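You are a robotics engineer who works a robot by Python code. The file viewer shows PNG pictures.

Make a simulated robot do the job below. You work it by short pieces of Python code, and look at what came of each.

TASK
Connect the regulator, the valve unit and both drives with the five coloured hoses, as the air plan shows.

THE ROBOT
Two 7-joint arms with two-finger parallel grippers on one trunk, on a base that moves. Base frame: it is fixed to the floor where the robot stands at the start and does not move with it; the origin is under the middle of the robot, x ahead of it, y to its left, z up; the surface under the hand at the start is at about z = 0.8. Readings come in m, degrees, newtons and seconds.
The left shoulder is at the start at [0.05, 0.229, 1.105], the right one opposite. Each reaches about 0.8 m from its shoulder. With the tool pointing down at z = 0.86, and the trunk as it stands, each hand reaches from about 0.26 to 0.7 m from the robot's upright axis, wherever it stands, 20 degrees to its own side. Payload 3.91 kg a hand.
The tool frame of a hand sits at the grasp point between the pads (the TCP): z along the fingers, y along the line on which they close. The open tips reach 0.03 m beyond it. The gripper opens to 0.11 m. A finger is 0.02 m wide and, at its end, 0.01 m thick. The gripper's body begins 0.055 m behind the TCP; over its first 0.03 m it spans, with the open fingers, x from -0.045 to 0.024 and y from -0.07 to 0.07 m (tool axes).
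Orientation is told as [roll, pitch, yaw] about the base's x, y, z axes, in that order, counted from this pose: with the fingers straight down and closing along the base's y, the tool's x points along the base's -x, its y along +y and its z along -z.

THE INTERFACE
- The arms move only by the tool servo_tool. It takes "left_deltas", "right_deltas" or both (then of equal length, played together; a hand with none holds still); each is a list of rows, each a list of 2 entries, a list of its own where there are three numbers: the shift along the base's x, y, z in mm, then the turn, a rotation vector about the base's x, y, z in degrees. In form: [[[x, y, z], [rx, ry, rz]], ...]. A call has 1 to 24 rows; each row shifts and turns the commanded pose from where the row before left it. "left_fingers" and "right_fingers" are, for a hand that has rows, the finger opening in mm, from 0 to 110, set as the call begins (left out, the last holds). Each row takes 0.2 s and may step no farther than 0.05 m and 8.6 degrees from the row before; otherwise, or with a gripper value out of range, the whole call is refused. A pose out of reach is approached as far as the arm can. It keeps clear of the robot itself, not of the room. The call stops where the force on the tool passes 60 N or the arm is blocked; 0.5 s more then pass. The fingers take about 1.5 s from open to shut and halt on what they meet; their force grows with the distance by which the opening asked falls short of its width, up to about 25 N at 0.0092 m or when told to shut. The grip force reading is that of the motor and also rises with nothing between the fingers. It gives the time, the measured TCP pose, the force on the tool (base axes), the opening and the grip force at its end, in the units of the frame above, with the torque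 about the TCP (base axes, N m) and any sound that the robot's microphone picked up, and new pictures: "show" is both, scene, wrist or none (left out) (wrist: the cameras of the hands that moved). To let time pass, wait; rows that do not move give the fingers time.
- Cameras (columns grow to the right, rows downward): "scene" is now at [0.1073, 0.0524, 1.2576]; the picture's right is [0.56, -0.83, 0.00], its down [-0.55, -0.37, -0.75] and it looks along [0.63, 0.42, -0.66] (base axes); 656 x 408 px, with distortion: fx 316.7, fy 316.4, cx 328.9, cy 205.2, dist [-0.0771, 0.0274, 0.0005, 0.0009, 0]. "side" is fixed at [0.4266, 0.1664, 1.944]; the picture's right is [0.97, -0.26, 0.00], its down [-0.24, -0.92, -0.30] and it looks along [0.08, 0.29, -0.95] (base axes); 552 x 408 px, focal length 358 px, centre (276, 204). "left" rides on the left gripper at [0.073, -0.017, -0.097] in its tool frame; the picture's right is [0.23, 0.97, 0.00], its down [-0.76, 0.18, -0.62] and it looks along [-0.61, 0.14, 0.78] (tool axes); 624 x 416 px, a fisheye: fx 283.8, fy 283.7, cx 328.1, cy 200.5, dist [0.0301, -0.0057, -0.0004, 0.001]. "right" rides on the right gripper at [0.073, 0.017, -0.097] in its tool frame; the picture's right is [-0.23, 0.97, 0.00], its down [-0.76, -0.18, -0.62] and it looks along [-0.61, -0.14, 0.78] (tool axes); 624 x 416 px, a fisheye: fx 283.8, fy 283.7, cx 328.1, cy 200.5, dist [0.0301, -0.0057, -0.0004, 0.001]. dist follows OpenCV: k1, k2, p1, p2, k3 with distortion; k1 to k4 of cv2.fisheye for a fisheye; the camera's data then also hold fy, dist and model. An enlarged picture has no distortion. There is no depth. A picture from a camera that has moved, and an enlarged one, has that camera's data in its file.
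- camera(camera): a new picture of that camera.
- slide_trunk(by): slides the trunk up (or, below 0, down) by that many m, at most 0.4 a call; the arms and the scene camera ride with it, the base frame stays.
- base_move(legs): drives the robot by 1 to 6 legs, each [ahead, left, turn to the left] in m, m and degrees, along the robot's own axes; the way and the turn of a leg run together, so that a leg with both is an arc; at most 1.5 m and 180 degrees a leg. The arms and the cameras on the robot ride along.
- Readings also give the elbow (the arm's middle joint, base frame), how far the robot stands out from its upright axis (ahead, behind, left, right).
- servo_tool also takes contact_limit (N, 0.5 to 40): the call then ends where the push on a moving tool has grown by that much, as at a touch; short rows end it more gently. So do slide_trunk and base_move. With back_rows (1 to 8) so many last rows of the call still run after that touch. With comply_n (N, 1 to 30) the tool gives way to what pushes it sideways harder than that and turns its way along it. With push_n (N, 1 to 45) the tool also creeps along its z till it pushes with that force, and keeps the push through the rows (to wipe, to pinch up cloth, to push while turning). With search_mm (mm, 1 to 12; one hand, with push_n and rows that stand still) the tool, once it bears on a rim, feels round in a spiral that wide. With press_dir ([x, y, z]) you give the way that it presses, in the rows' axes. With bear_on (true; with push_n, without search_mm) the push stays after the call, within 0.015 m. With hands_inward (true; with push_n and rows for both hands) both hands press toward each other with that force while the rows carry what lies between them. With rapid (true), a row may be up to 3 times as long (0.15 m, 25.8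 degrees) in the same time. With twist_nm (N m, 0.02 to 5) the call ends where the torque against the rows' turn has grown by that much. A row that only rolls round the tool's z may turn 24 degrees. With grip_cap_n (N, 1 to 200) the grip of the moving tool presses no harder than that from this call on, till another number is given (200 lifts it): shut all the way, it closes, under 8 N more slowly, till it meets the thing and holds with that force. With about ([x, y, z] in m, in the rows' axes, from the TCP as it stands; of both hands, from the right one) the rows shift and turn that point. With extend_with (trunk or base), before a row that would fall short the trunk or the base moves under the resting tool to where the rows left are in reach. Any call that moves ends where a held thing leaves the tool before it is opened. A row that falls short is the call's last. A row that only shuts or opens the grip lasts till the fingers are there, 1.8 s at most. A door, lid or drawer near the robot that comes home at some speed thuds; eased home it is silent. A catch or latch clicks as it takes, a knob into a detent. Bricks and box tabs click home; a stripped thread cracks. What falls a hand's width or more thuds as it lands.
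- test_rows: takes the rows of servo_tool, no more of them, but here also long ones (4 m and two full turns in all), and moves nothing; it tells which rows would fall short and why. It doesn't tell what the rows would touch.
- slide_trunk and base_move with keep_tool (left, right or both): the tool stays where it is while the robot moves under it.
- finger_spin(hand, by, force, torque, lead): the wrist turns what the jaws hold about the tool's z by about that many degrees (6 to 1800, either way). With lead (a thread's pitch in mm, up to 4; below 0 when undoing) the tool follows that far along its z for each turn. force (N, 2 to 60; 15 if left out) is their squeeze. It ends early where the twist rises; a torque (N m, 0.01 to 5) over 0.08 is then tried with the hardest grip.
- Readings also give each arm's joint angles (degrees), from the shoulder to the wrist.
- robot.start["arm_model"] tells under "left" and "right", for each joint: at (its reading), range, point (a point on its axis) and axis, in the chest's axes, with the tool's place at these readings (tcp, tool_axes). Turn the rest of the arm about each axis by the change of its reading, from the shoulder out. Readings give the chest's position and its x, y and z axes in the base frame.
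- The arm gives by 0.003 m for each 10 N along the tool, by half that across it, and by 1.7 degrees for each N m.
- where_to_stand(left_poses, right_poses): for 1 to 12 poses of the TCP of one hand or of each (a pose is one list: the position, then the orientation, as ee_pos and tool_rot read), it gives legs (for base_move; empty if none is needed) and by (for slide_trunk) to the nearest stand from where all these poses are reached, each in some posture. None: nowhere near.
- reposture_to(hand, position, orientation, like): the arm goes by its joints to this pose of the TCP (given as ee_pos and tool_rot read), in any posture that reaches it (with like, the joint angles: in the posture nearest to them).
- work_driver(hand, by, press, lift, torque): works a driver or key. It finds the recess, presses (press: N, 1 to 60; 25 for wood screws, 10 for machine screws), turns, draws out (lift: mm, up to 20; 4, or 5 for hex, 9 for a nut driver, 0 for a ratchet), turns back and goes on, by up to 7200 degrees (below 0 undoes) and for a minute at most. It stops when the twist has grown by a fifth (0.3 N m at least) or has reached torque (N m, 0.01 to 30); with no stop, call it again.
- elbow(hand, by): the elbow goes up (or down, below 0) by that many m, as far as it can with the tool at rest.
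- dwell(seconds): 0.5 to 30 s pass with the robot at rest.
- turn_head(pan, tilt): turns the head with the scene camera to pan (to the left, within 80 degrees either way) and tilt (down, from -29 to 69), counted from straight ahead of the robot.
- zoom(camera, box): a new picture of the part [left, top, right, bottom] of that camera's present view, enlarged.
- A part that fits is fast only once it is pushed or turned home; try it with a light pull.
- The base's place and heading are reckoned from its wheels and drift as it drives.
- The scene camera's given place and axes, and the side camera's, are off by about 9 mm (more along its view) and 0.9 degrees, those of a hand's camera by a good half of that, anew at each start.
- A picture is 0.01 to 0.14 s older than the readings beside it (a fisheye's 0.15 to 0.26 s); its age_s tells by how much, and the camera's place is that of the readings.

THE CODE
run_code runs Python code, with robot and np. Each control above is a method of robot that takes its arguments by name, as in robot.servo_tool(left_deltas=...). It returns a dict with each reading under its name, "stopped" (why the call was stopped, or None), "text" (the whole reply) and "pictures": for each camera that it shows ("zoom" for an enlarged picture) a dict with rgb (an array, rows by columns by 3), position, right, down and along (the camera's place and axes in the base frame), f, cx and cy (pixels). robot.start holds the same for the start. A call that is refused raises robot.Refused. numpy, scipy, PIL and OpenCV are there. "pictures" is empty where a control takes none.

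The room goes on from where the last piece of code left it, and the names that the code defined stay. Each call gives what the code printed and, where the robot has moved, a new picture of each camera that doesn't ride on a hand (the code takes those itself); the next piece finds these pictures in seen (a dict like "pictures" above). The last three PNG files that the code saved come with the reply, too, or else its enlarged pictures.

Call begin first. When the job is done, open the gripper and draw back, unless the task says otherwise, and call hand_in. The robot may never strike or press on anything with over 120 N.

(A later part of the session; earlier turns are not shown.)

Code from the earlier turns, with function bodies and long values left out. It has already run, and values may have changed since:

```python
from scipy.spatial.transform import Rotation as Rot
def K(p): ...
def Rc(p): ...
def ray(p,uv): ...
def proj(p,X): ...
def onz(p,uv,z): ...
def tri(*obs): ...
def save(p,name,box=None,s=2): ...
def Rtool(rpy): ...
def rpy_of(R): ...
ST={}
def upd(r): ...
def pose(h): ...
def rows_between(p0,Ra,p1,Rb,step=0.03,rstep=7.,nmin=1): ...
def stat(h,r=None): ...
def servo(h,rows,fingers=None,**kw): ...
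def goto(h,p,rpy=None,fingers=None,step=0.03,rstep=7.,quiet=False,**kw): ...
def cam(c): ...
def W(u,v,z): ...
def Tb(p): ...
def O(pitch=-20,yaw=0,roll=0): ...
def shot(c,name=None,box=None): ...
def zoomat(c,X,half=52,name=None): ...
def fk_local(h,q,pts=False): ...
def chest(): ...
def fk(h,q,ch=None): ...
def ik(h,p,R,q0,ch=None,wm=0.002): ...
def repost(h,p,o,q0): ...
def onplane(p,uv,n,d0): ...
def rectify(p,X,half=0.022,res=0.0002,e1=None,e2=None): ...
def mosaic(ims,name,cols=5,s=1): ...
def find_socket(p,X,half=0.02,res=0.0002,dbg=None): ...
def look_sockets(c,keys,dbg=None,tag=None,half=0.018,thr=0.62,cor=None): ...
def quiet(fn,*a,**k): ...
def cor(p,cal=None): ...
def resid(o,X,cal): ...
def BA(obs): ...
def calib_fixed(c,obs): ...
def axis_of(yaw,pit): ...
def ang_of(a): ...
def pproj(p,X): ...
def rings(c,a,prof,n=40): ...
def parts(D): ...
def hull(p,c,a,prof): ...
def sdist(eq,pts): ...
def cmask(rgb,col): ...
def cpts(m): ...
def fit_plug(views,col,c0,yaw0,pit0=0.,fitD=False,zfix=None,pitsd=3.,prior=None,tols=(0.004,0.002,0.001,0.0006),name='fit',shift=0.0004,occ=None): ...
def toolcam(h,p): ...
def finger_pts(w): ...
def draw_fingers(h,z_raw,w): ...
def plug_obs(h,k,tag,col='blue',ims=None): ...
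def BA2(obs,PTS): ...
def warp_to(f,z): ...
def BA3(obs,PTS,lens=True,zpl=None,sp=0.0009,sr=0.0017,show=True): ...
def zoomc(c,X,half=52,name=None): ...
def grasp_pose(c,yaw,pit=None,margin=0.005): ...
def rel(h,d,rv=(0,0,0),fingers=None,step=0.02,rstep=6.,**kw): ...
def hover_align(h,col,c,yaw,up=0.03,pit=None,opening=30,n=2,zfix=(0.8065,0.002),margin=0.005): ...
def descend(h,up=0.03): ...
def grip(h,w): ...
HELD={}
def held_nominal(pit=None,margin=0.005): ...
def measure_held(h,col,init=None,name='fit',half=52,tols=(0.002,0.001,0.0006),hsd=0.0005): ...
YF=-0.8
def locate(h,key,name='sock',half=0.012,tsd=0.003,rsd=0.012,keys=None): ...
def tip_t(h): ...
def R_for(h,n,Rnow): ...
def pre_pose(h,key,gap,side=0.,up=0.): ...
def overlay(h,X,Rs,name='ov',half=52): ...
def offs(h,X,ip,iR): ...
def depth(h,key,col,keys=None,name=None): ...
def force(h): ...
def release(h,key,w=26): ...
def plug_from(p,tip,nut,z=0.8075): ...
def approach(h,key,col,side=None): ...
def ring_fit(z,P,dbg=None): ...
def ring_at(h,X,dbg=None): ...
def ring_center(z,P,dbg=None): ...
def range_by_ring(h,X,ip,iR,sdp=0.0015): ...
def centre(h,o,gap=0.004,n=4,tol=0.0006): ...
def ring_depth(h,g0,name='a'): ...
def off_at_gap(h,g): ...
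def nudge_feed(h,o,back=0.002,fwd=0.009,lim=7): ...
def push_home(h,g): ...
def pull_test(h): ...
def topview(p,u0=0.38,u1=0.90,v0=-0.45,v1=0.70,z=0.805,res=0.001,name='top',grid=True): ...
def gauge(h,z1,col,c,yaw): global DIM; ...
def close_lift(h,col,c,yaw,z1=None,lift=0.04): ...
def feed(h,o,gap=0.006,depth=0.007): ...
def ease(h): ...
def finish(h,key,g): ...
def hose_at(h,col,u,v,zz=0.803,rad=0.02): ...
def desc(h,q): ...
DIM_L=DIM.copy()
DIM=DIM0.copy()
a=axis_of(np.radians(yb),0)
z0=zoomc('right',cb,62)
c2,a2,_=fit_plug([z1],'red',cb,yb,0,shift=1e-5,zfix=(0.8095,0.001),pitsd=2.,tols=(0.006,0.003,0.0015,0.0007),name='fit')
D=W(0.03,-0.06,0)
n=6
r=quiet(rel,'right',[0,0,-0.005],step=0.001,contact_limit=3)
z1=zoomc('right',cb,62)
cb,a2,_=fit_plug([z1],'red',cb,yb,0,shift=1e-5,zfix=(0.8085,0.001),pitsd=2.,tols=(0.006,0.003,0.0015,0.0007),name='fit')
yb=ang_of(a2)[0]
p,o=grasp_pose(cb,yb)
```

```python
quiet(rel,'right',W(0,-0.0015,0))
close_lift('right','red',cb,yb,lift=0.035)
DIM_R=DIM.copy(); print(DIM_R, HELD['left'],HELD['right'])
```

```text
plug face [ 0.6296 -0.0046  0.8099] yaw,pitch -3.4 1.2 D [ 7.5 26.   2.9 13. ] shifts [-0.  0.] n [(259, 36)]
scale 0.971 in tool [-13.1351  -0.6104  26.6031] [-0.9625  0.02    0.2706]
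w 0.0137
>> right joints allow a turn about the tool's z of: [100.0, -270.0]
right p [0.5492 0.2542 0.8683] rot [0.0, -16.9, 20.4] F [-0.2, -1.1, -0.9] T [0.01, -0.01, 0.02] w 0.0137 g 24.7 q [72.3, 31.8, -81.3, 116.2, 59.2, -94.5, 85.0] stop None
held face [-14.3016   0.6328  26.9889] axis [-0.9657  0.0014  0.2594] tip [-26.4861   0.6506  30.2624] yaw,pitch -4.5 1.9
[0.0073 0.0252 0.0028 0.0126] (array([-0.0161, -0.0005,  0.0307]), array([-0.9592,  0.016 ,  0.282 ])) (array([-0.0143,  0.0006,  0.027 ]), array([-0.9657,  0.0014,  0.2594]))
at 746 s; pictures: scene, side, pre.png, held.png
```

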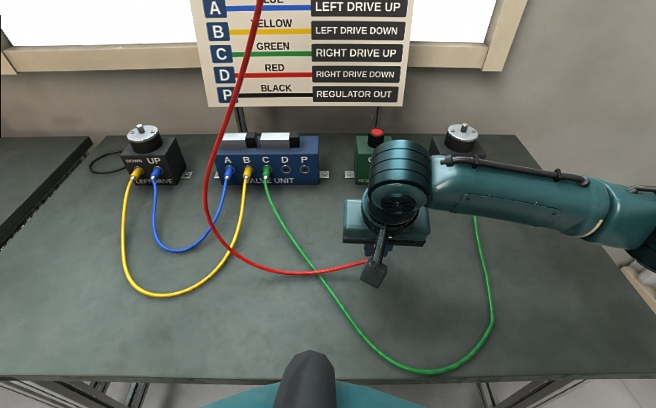

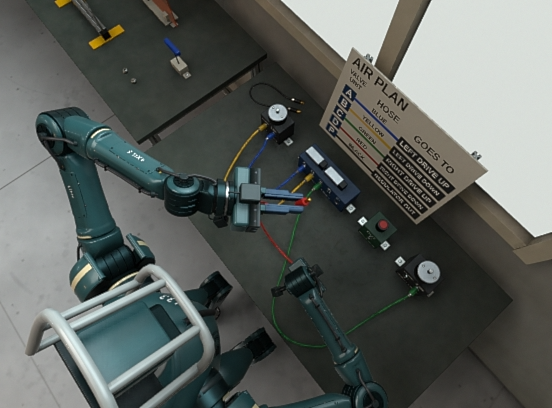

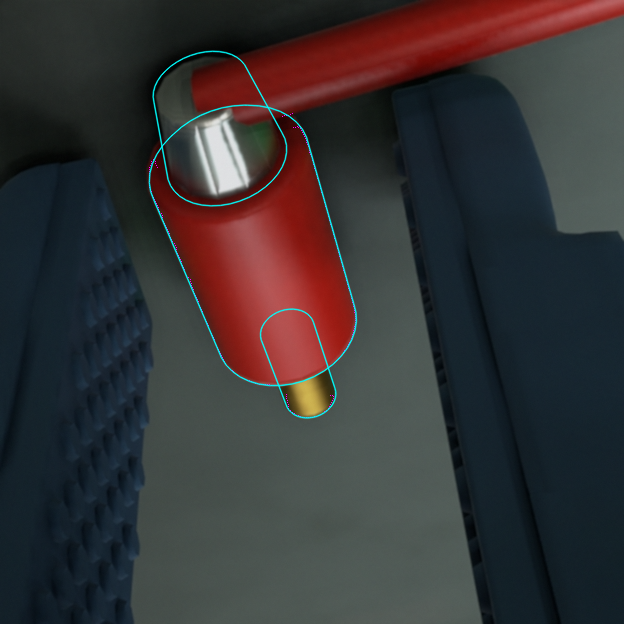

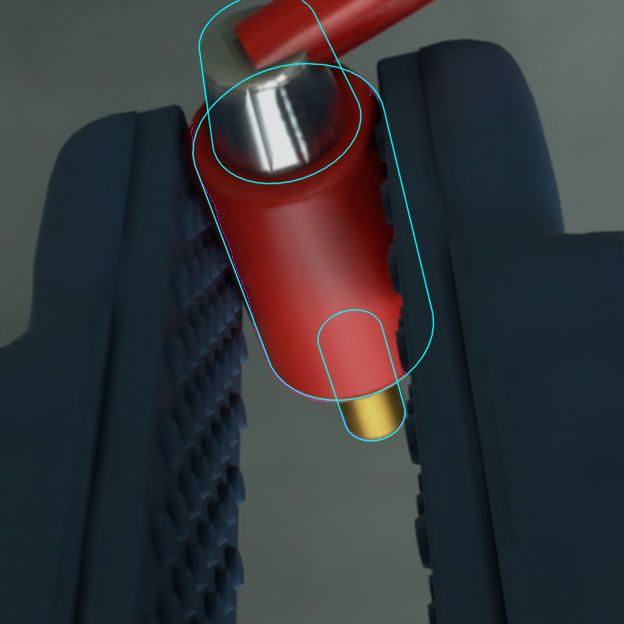

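```python
def goto2(pl,ol,pr,orr,step=0.025,rstep=6.,**kw):
    pl0,Rl0=pose('left'); pr0,Rr0=pose('right')
    Rl=Rl0 if ol is None else Rtool(ol); Rr=Rr0 if orr is None else Rtool(orr)
    dl,dr=pl-pl0,pr-pr0
    rl=Rot.from_matrix(Rl@Rl0.T).as_rotvec(degrees=True); rr=Rot.from_matrix(Rr@Rr0.T).as_rotvec(degrees=True)
    n=int(np.ceil(max(np.linalg.norm(dl)/step,np.linalg.norm(dr)/step,np.linalg.norm(rl)/rstep,np.linalg.norm(rr)/rstep,1)))
    L=[[list(dl*1000/n),list(rl/n)]]*n; R_=[[list(dr*1000/n),list(rr/n)]]*n
    for i in range(0,n,24):
        r=robot.servo_tool(left_deltas=L[i:i+24],right_deltas=R_[i:i+24],**kw); upd(r)
        if r['stopped']: print('STOP',r['stopped']); break
    stat('left'); stat('right'); return r
pl=W(0.62,0.15,1.15); pr=W(0.73,-0.184,0.90)
print(robot.test_rows(left_deltas=rows_between(*pose('left'),pl,Rtool(O(-50,-20)),0.03,7))['text'][:500])
goto2(pl,O(-50,-20),pr,O(-17,YF))
```

```text
every row is in reach
left p [0.4987 0.3985 1.1482] rot [0.2, -50.2, 5.1] F [0.3, -0.6, -0.2] T [0.0, -0.03, 0.02] w 0.0138 g 25.1 q [145.0, 36.1, -113.4, 124.2, 83.6, -56.3, 75.4] stop None
right p [0.7389 0.1422 0.8995] rot [0.2, -17.1, 24.0] F [-0.4, -0.6, 0.7] T [-0.01, 0.01, -0.02] w 0.0137 g 24.8 q [76.1, 49.7, -75.1, 93.3, 69.9, -81.9, 42.7] stop None
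at 749 s; pictures: scene, side
```

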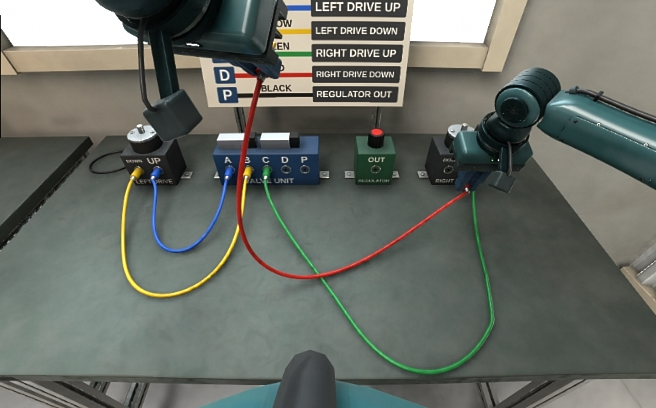

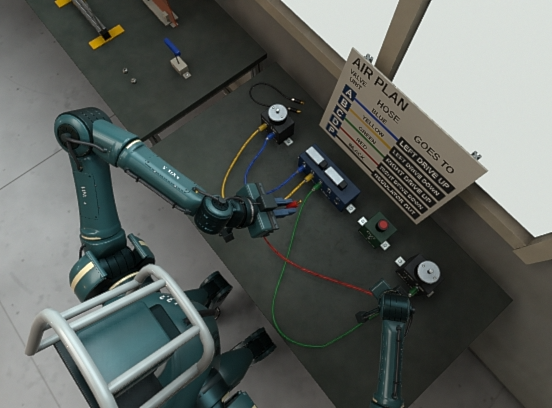

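```python
goto2(W(0.67,0.16,1.0),O(-25,-5),W(0.75,-0.184,0.875),O(-17,YF))
DIM=DIM_R.copy()
measure_held('right','red')
o=approach('right','RD','red',side=0.005)
```

```text
left p [0.5386 0.4265 0.9995] rot [-0.4, -24.8, 20.1] F [-0.2, -0.2, 0.3] T [0.04, 0.01, 0.0] w 0.0138 g 25.2 q [127.5, 23.8, -121.9, 107.8, 94.1, -59.1, 75.6] stop None
right p [0.7578 0.1495 0.8756] rot [0.2, -17.2, 24.0] F [0.4, 0.7, -0.3] T [0.02, 0.03, -0.01] w 0.0137 g 25.2 q [74.4, 46.6, -75.8, 87.1, 68.4, -78.9, 40.2] stop None
held face [-13.9958   0.6029  26.6085] axis [-0.9691  0.0057  0.2466] tip [-26.2232   0.6745  29.7202] yaw,pitch -0.7 2.8
>> right joints allow a turn about the tool's z of: [140.0, -210.0]
right p [0.7787 0.1669 0.8689] rot [-0.2, -14.4, 24.1] F [0.0, -0.8, -0.7] T [0.0, 0.01, 0.01] w 0.0137 g 25.0 q [75.4, 40.1, -75.9, 76.1, 69.7, -80.1, 35.4] stop None
held face [-13.8687   0.5943  26.5873] axis [-0.9695  0.0075  0.2452] tip [-26.1007   0.6891  29.6813] yaw,pitch -0.5 0.1
locate RD shift [-0.3  0.1  2. ] sd [1.5 0.3 1. ] rot [-0.02  0.    0.23] {'OUT': [-0.14, 0.08], 'RD': [0.0, -0.0]}
tip->socket [13.1778 -6.4673  2.2433]
at 752 s; pictures: scene, side, held.png, sock.png, ov.png
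```

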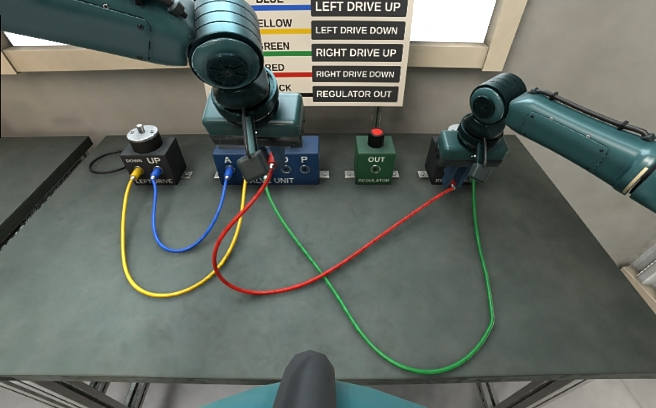

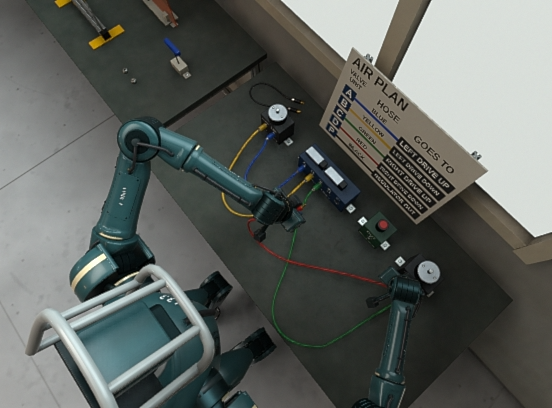

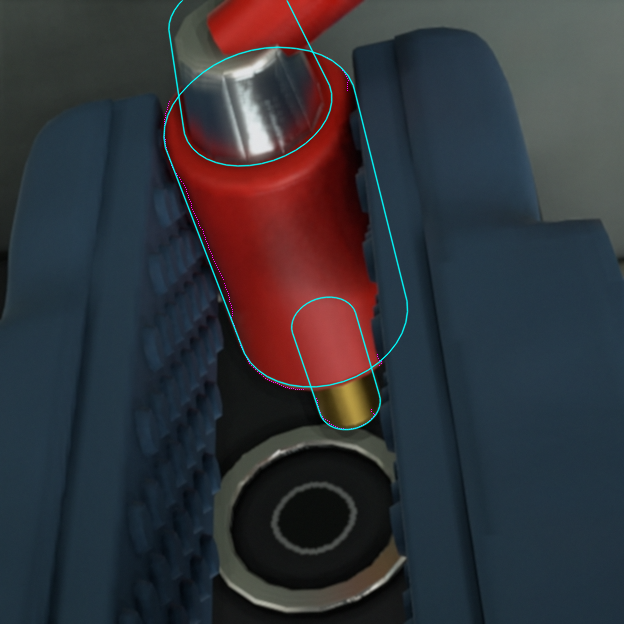

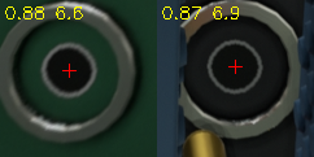

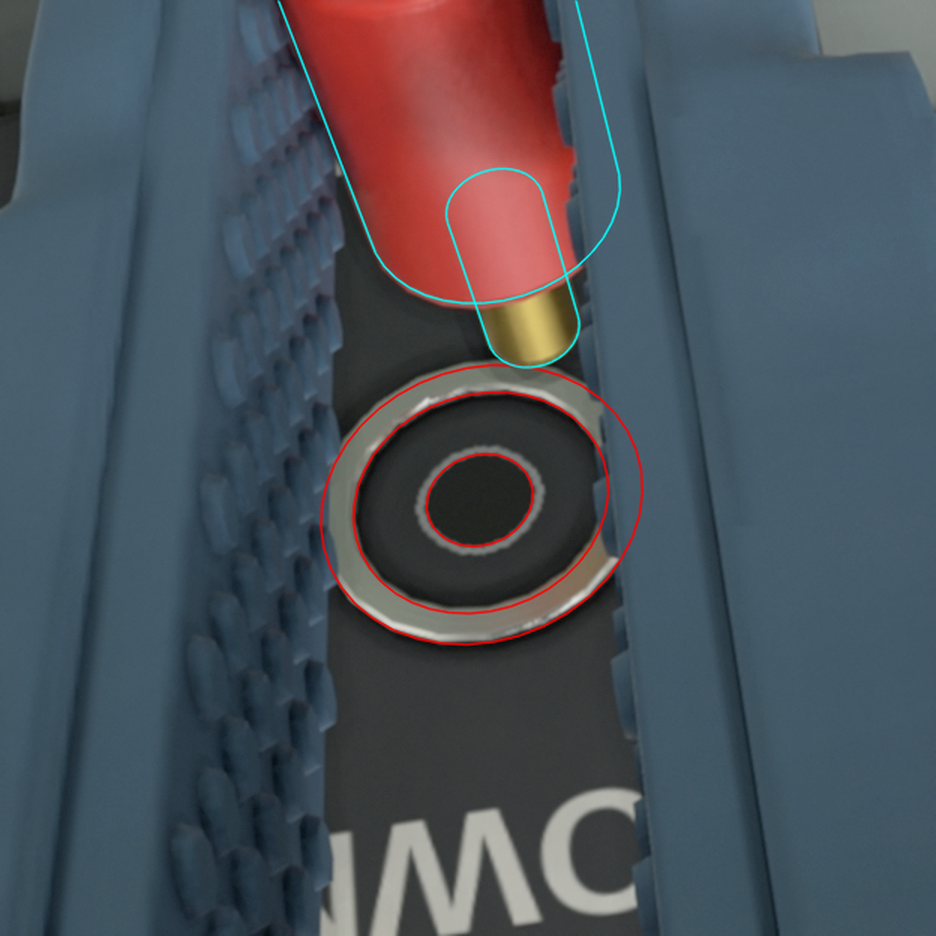

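```python
g,stp=feed('right',o); print(g,stp)
```

```text
>> right joints allow a turn about the tool's z of: [140.0, -200.0] | stopped in row 9 (right hand): the force on the tool changed by as much as was asked; the commanded pose now lies on the row's line, as far along as the tool got
moved 0.005047363500610899
right p [0.7923 0.1655 0.8712] rot [-0.3, -13.9, 24.0] F [-1.7, 0.0, 0.1] T [0.01, 0.06, 0.0] w 0.0137 g 25.0 q [76.8, 38.5, -77.1, 71.4, 71.2, -79.4, 32.5] stop stopped in row 9 (right hand): the force on the tool changed by as much as was asked; the commanded pose now lies on the row's line, as far along as the tool got
gap by ring 2.6 lat -0.4 n 48 F [-1.5  0.7  0.1]
0.0025595885551348407 stopped in row 9 (right hand): the force on the tool changed by as much as was asked; the commanded pose now lies on the row's line, as far along as the tool got
at 756 s; pictures: scene, side, a.png
```

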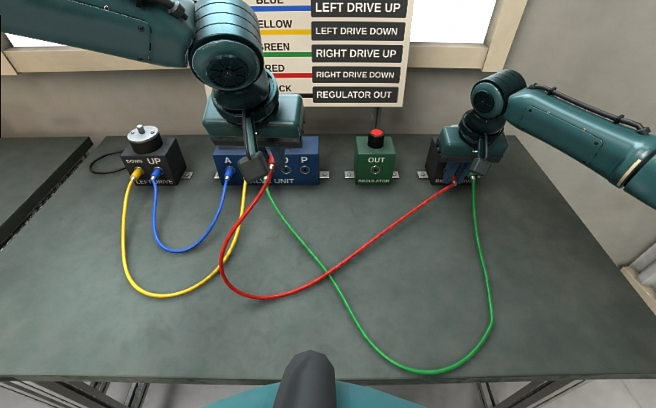

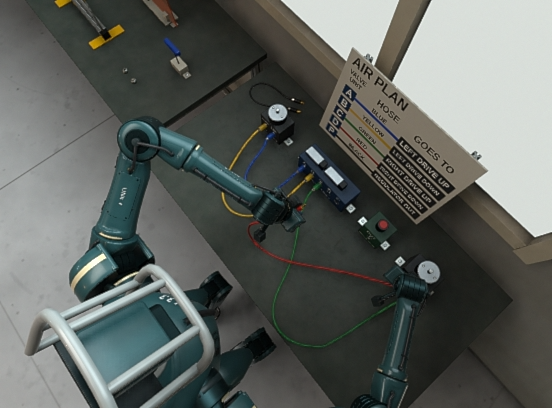

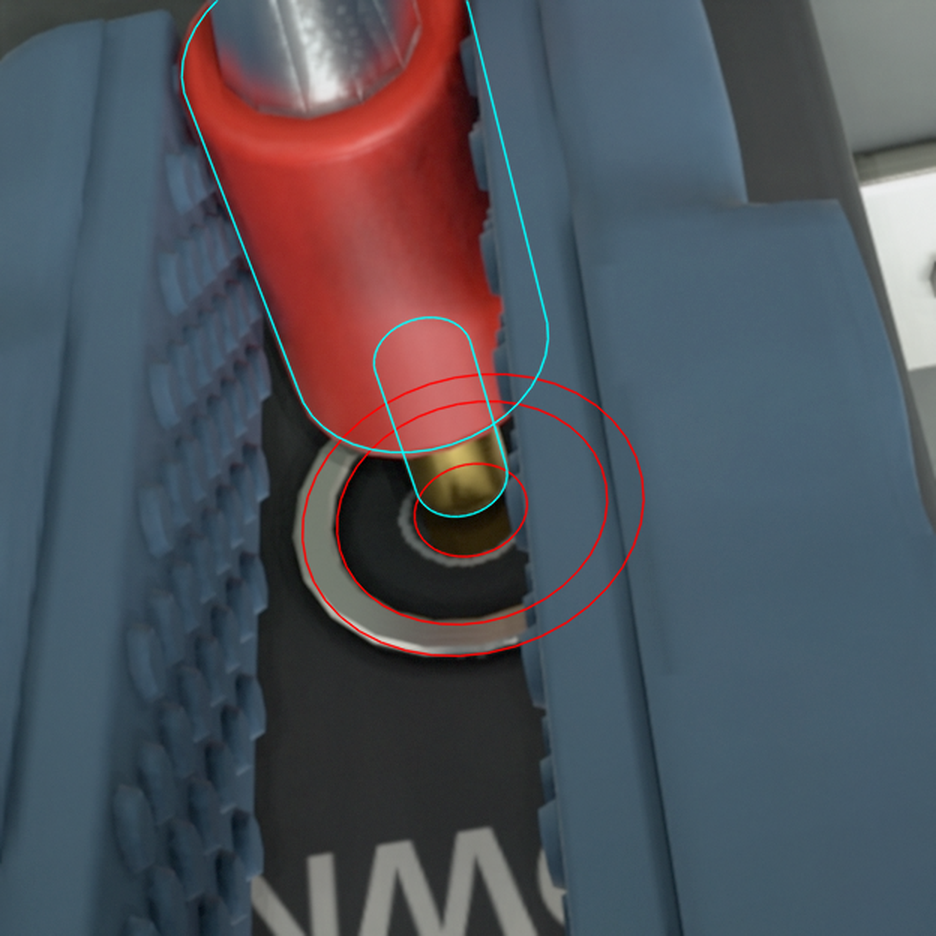

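```python
o=off_at_gap('right',0.0); print(Tb(o)*1000)
```

```text
at gap 0.0 tip->socket [-0.      0.059   1.7786] 49
[-0.      0.059   1.7786]
at 756 s; pictures: 1395_zoom.png
```

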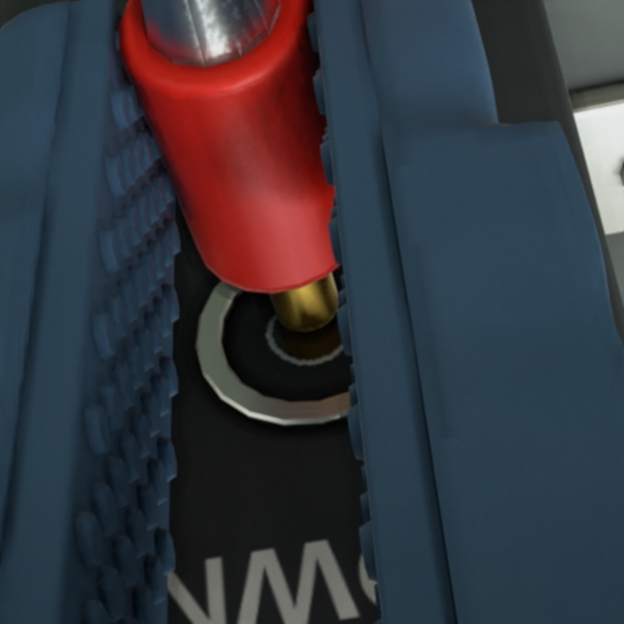

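```python
g=ring_depth('right',nudge_feed('right',o)); print(g)
```

```text
>> right joints allow a turn about the tool's z of: [140.0, -200.0]
moved 0.004527773645454206
right p [0.7966 0.1673 0.8728] rot [-0.3, -13.9, 24.1] F [-4.8, -1.2, 0.7] T [-0.08, 0.13, 0.02] w 0.0137 g 24.6 q [77.2, 37.6, -76.9, 69.7, 71.3, -79.5, 31.6] stop None
gap by ring -5.5 lat 0.1 n 40 F [-4.9  0.9  0.7]
-0.00550488269192742
at 759 s; pictures: scene, side, a.png
```

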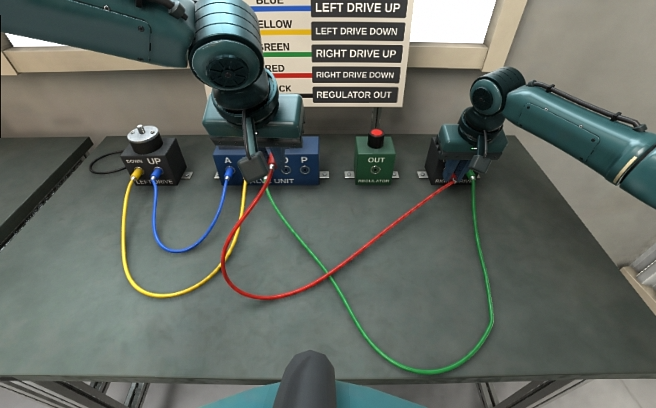

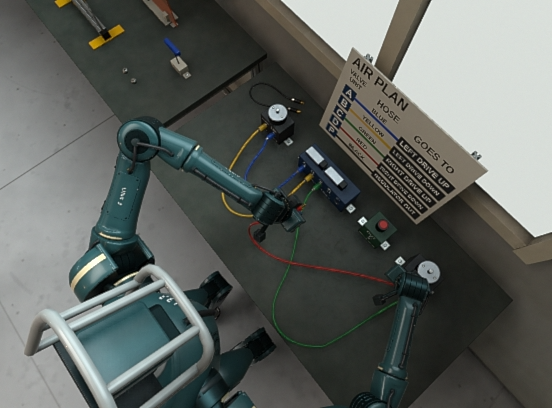

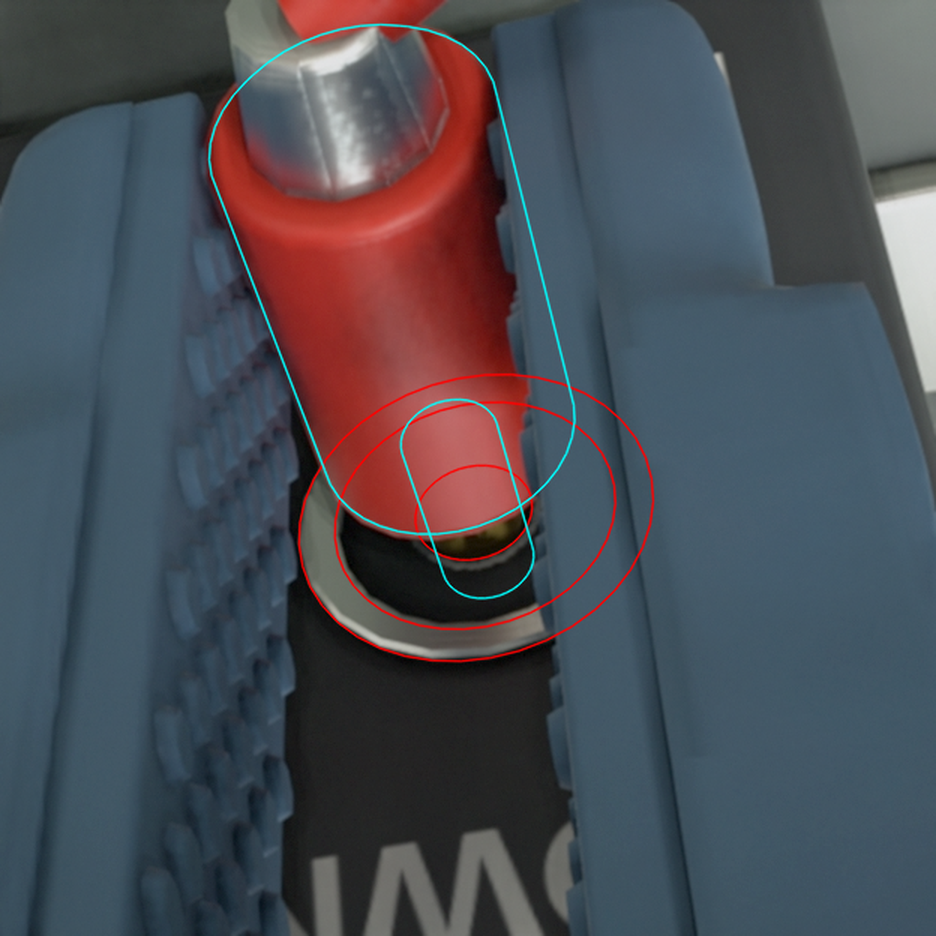

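```python
print(finish('right','RD',g))
```

```text
ease [-5.6  0.3  0.6] [-5.3  0.2  0. ]
>> right joints allow a turn about the tool's z of: [150.0, -200.0] | heard: snap
F [-19.6043   1.9697   0.5   ] p [ 0.8018 -0.1841  0.8726]
gap by ring -13.8 lat 0.0 n 30 F [-19.6   2.    0.5]
pull [-19.5  -8.2   1.4   3.3]
gap by ring -14.0 lat -0.0 n 29 F [ 3.3 -1.1 -0.9]
rest [ 0.4588  1.2205 -0.5   ]
>> right joints allow a turn about the tool's z of: [140.0, -200.0]
right p [0.748  0.1443 0.9279] rot [-0.3, -14.2, 24.1] F [-0.4, 0.2, 0.2] T [0.0, 0.04, -0.02] w 0.0256 g 0.0 q [80.5, 46.9, -75.1, 88.1, 73.9, -86.9, 39.9] stop None
True
at 771 s; pictures: scene, side, home.png, pull.png
```

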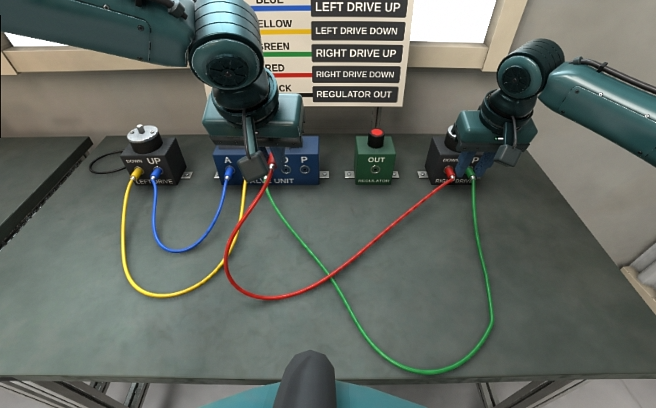

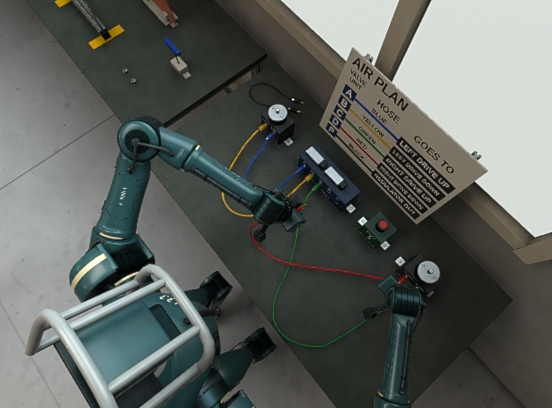

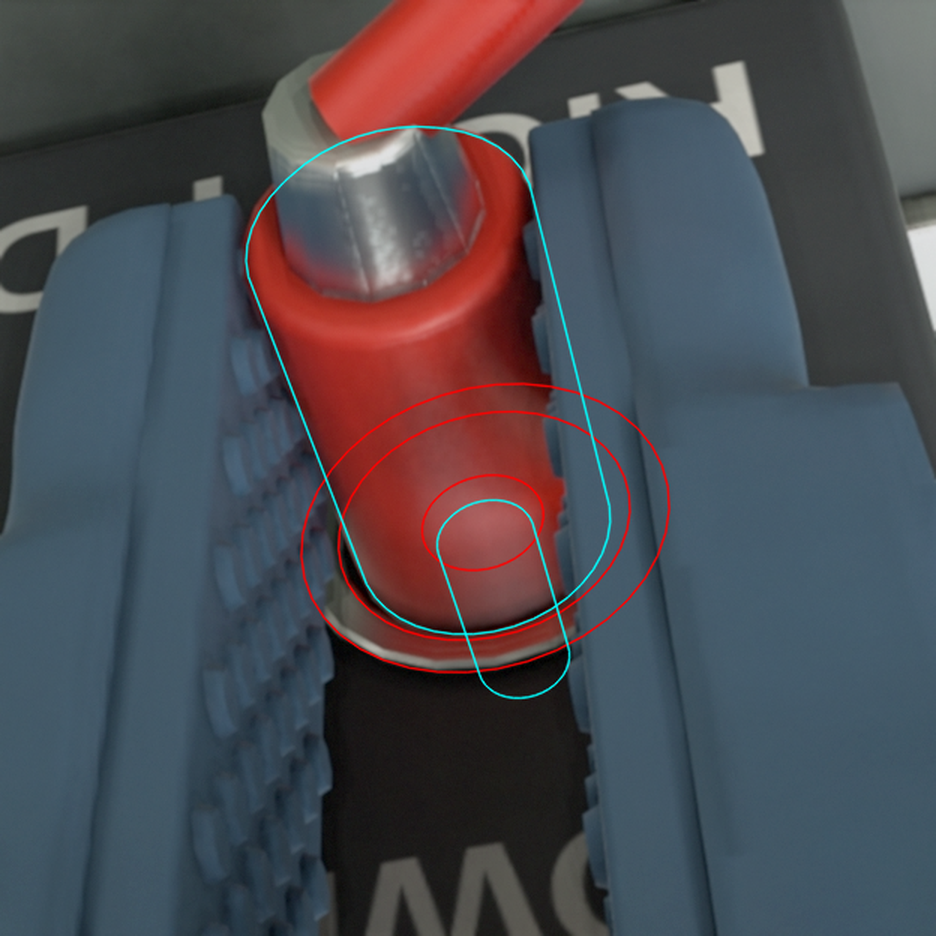

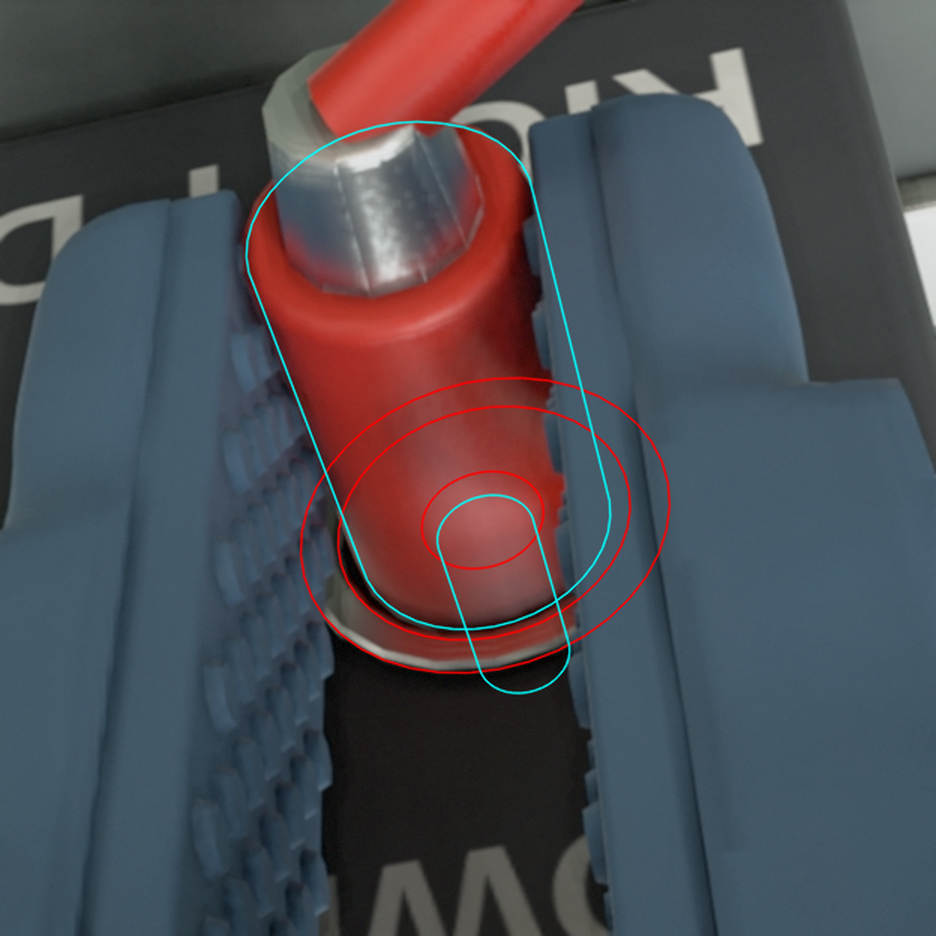

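```python
goto('right',W(0.70,-0.22,1.0),O(-17,0))
goto2(W(0.745,0.163,0.878),O(-17,YF),W(0.55,-0.38,1.02),O(-17,0))
DIM=DIM_L.copy()
measure_held('left','red')
o=approach('left','D','red',side=-0.008)
```

```text
>> right joints allow a turn about the tool's z of: [130.0, -210.0]
right p [0.7284 0.0973 0.9987] rot [0.0, -17.0, 25.0] F [0.2, 1.0, 0.2] T [-0.01, 0.01, -0.01] w 0.0256 g 0.0 q [85.0, 56.4, -69.7, 98.1, 78.6, -93.2, 38.7] stop None
left p [0.6051 0.4613 0.8774] rot [-0.1, -17.4, 23.9] F [0.7, -0.6, 0.0] T [0.02, 0.01, 0.01] w 0.0138 g 25.3 q [107.4, 16.0, -125.0, 83.8, 94.4, -54.9, 65.9] stop None
right p [ 0.6587 -0.1123  1.0219] rot [0.1, -16.9, 25.0] F [0.7, 0.3, 0.8] T [0.0, -0.01, 0.0] w 0.0256 g 0.0 q [81.0, 95.7, -63.3, 113.1, 92.8, -89.8, 17.4] stop None
held face [-15.5538  -0.5658  30.4104] axis [-0.9593  0.0051  0.2823] tip [-28.1224  -0.4992  34.1095] yaw,pitch -0.9 1.0
>> left joints allow a turn about the tool's z of: [230.0, -120.0]
left p [0.6399 0.4725 0.8708] rot [0.0, -16.4, 24.3] F [1.1, -0.6, 0.0] T [0.0, 0.04, 0.01] w 0.0138 g 25.5 q [103.2, 12.1, -123.5, 71.3, 99.0, -56.6, 57.3] stop None
held face [-15.5883  -0.5466  30.4289] axis [-0.9595  0.008   0.2811] tip [-28.16    -0.4422  34.1118] yaw,pitch -0.3 -0.0
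locate D shift [ 0.1 -1.8 -0.3] sd [1.7 0.2 1.3] rot [ 0.08 -0.    0.05] {'P': [0.0, 0.0], 'OUT': [-0.07, -0.0]}
tip->socket [13.0958  4.9878 -1.2003]
at 777 s; pictures: scene, side, held.png, sock.png, ov.png
```

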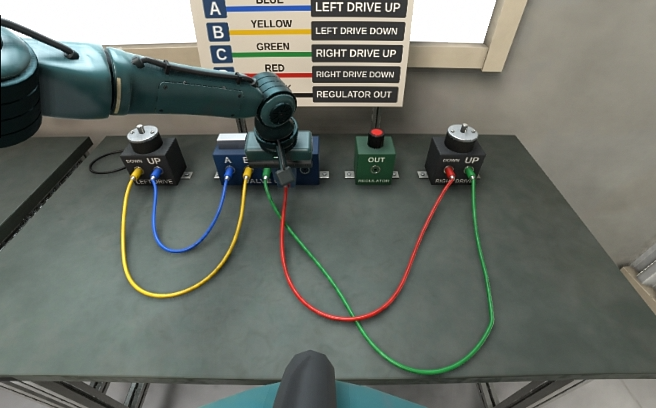

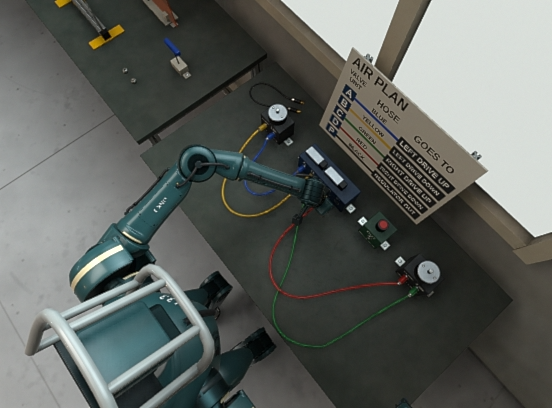

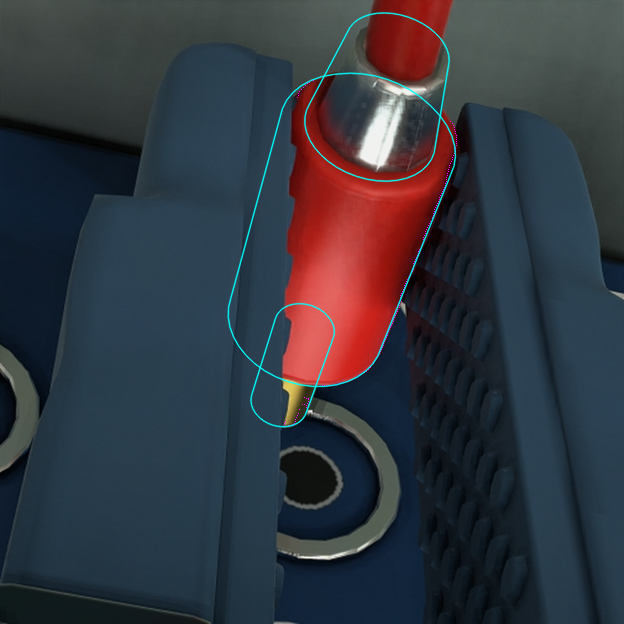

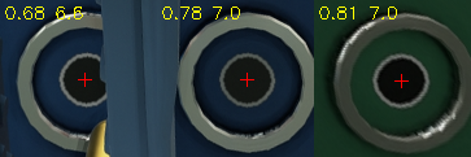

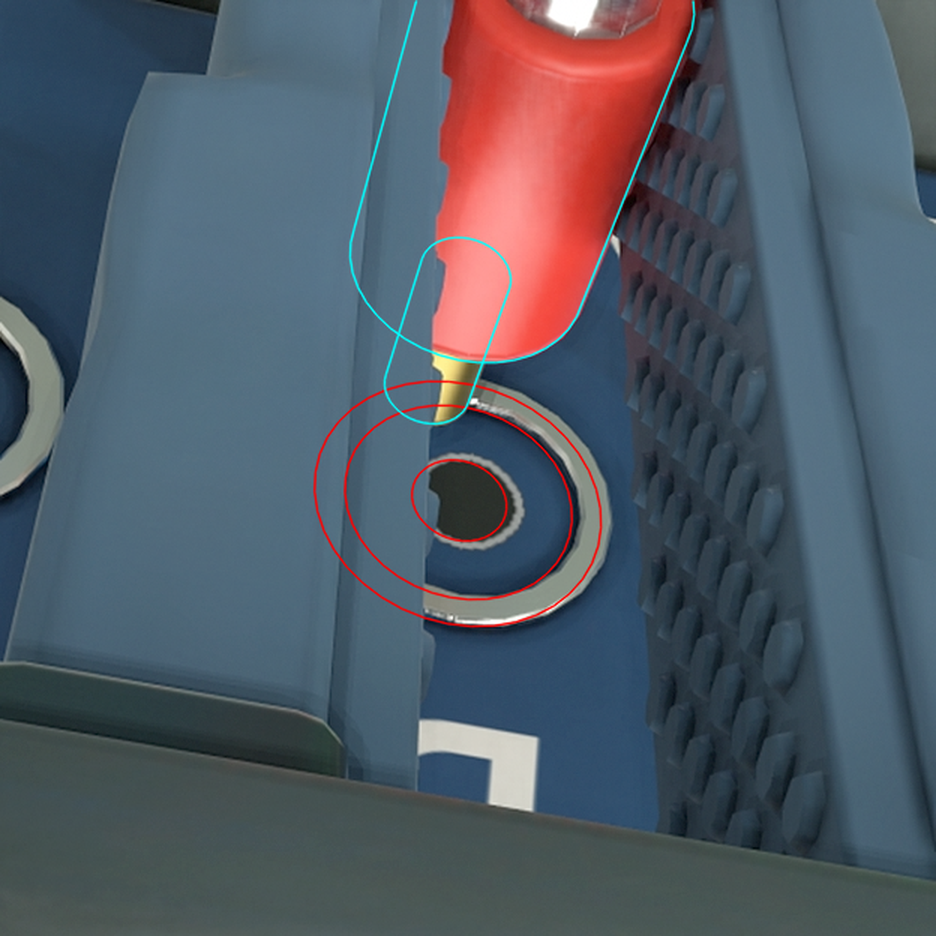

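```python
o=off_at_gap('left',0.0118)
g,stp=feed('left',o); print(g,stp)
```

```text
at gap 0.0118 tip->socket [11.7988  5.4312 -0.2905] 64
>> left joints allow a turn about the tool's z of: [220.0, -120.0]
moved 0.012010179245183461
left p [0.6514 0.4829 0.8723] rot [0.2, -15.8, 24.2] F [-4.2, -0.2, 1.6] T [0.01, 0.12, 0.09] w 0.0138 g 25.3 q [101.1, 10.9, -122.1, 64.9, 100.5, -58.4, 52.1] stop None
gap by ring -3.8 lat 0.3 n 37 F [-3.9  1.6  1.6]
-0.0037554139588285287 None
at 781 s; pictures: scene, side, a.png
```

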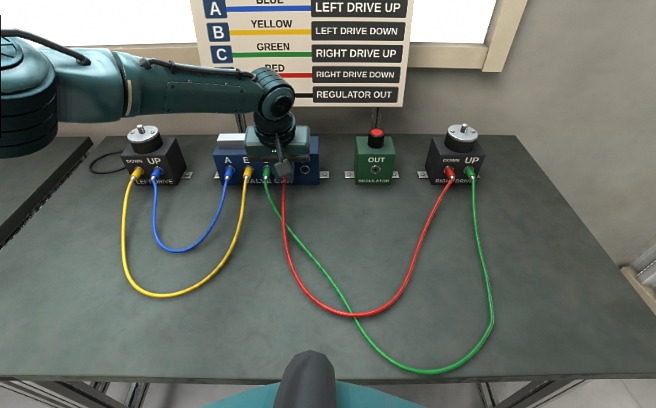

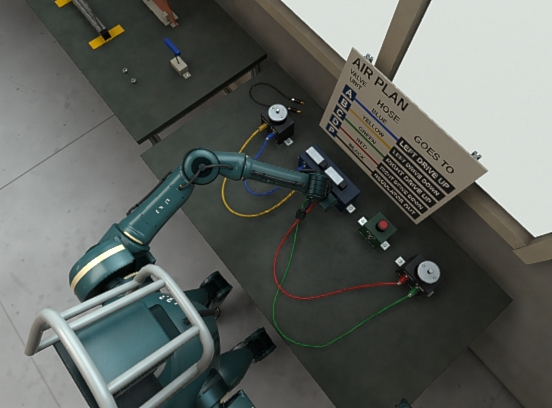

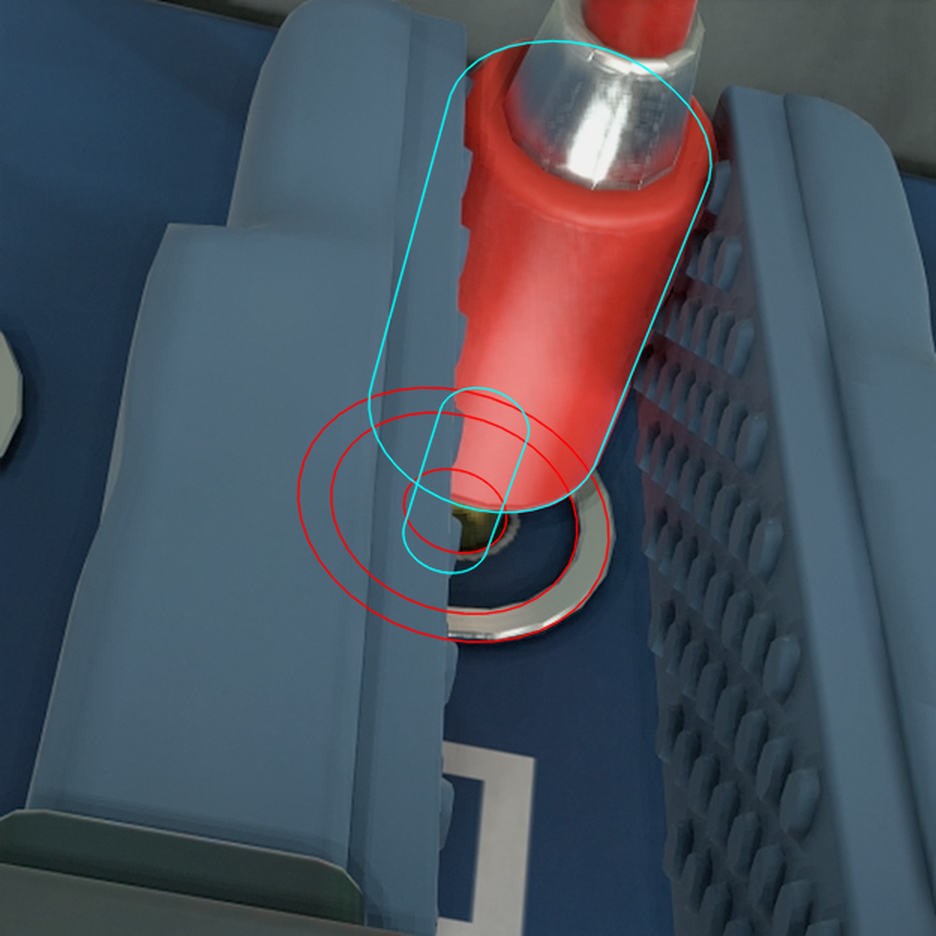

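```python
print(finish('left','D',g))
```

```text
ease [-4.2  3.   0.1] [-4.1  1.8  0.1]
>> left joints allow a turn about the tool's z of: [220.0, -130.0] | heard: snap
F [-17.201    5.7039   2.1   ] p [0.8069 0.1623 0.8709]
gap by ring -14.2 lat 0.4 n 26 F [-17.2   5.7   2.1]
pull [-17.4  -7.2   0.2   1.8   3.9]
gap by ring -14.3 lat 0.3 n 28 F [ 3.9  1.2 -0.3]
rest [ 0.0835  3.4919 -1.3   ]
>> left joints allow a turn about the tool's z of: [220.0, -130.0]
left p [0.6048 0.4611 0.9266] rot [0.2, -16.0, 24.1] F [0.5, -0.7, -0.8] T [-0.04, -0.01, -0.03] w 0.0258 g 0.0 q [111.5, 17.1, -122.0, 83.5, 99.6, -60.8, 62.2] stop None
True
at 795 s; pictures: scene, side, home.png, pull.png
```

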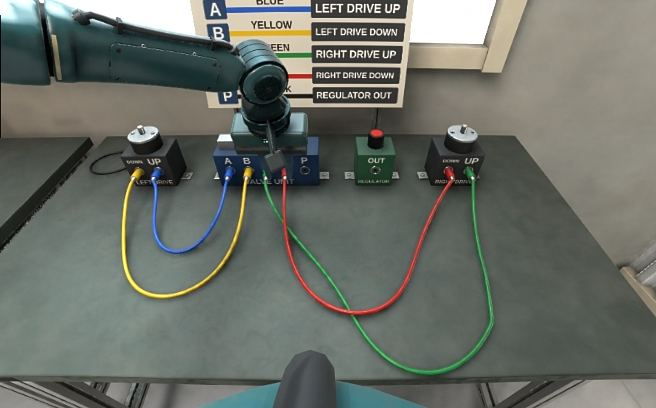

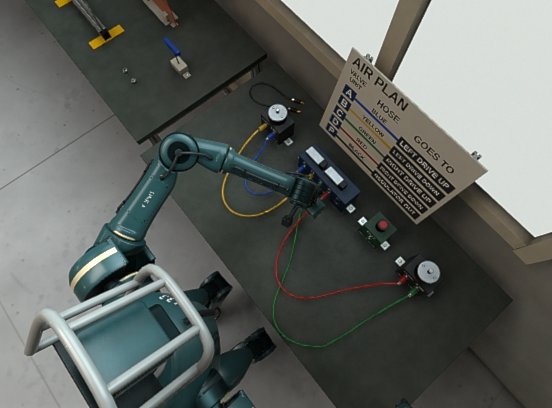

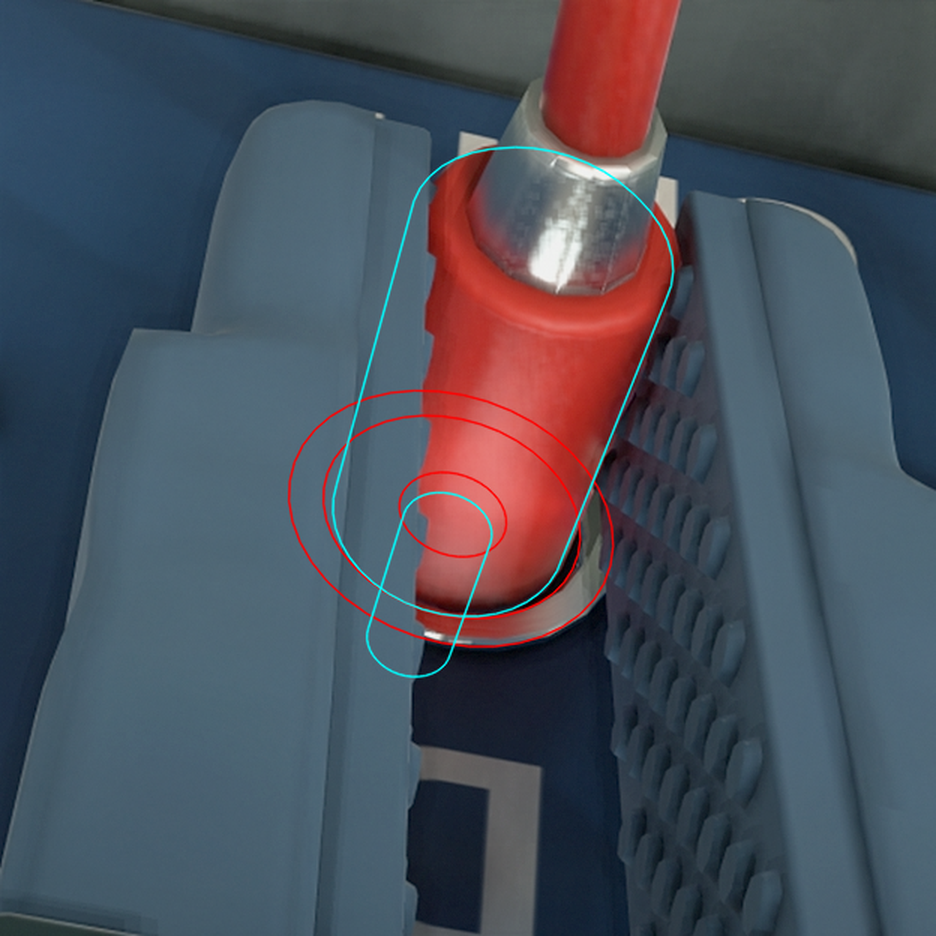

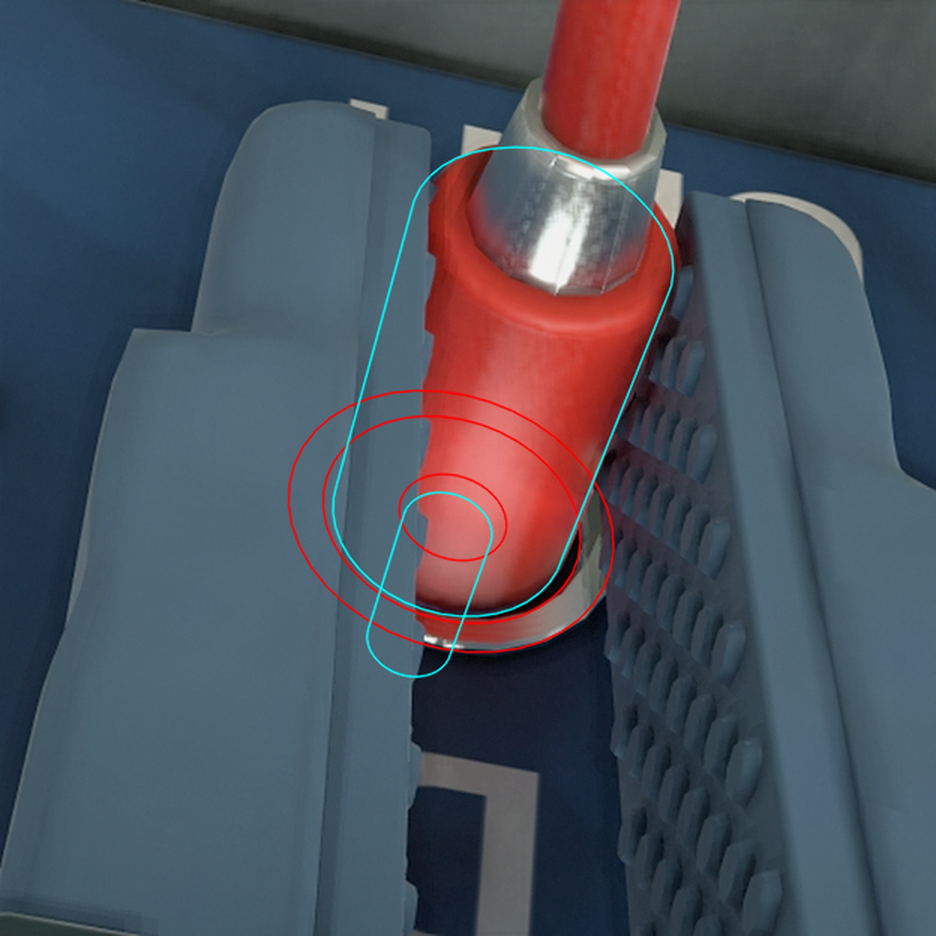

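```python
goto('left',W(0.70,0.20,1.0),O(-17,0))
goto('left',W(0.62,0.36,1.05),O(-17,0))
z=zoomc('side',W(0.94,0.52,0.81),40)
im=topview(cor(z),0.78,1.10,0.34,0.72,0.805,0.0004,name='tb')
z=zoomc('scene',W(0.92,0.53,0.83),55); save(z,'zs',s=1)
print(ST.keys())
```

```text
>> left joints allow a turn about the tool's z of: [230.0, -120.0]
left p [0.5491 0.4779 1.0009] rot [-0.2, -17.1, 25.1] F [-0.3, 0.5, 0.3] T [0.01, -0.01, -0.04] w 0.0258 g 0.0 q [123.5, 27.3, -120.8, 97.4, 102.7, -65.8, 64.1] stop None
>> left joints allow a turn about the tool's z of: [220.0, -120.0]
left p [0.4092 0.5873 1.0484] rot [-0.2, -17.2, 24.9] F [0.1, -0.3, 0.0] T [0.01, 0.0, -0.03] w 0.0258 g 0.0 q [137.8, 60.8, -122.9, 116.6, 100.7, -78.7, 51.0] stop None
dict_keys(['stopped', 'time_s', 'left_ee_pos', 'left_tool_rot', 'left_contact_force', 'left_ft_torque', 'left_gripper_width', 'left_grip_force', 'left_joint angles', 'left_elbow', 'right_ee_pos', 'right_tool_rot', 'right_contact_force', 'right_ft_torque', 'right_gripper_width', 'right_grip_force', 'right_joint angles', 'right_elbow', 'trunk travel left (down, up)', 'robot x, y, heading', 'stands out', 'chest position', 'chest axes', 'head pan, tilt', 'arm_model', "left joints allow a turn about the tool's z of", "right joints allow a turn about the tool's z of", 'left hand out of reach, approached as far as the arm can', 'left_mean force', 'right_mean force', 'stopped in row 9 (left hand)', 'stopped in row 3 (left hand)', 'stopped in row 11 (left hand)', 'stopped in row 8 (left hand)', 'stopped in row 14 (left hand)', 'heard', 'stopped in row 12 (left hand)', 'stopped in row 7 (left hand)', 'stopped in row 5 (left hand)', 'stopped in row 12 (right hand)', 'right hand out of reach, approached as far as the arm can', 'stopped in row 8 (right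 hand)', 'stopped in row 9 (right hand)', 'stopped in row 13 (right hand)'])
at 798 s; pictures: scene, side, tb.png, zs.png
```

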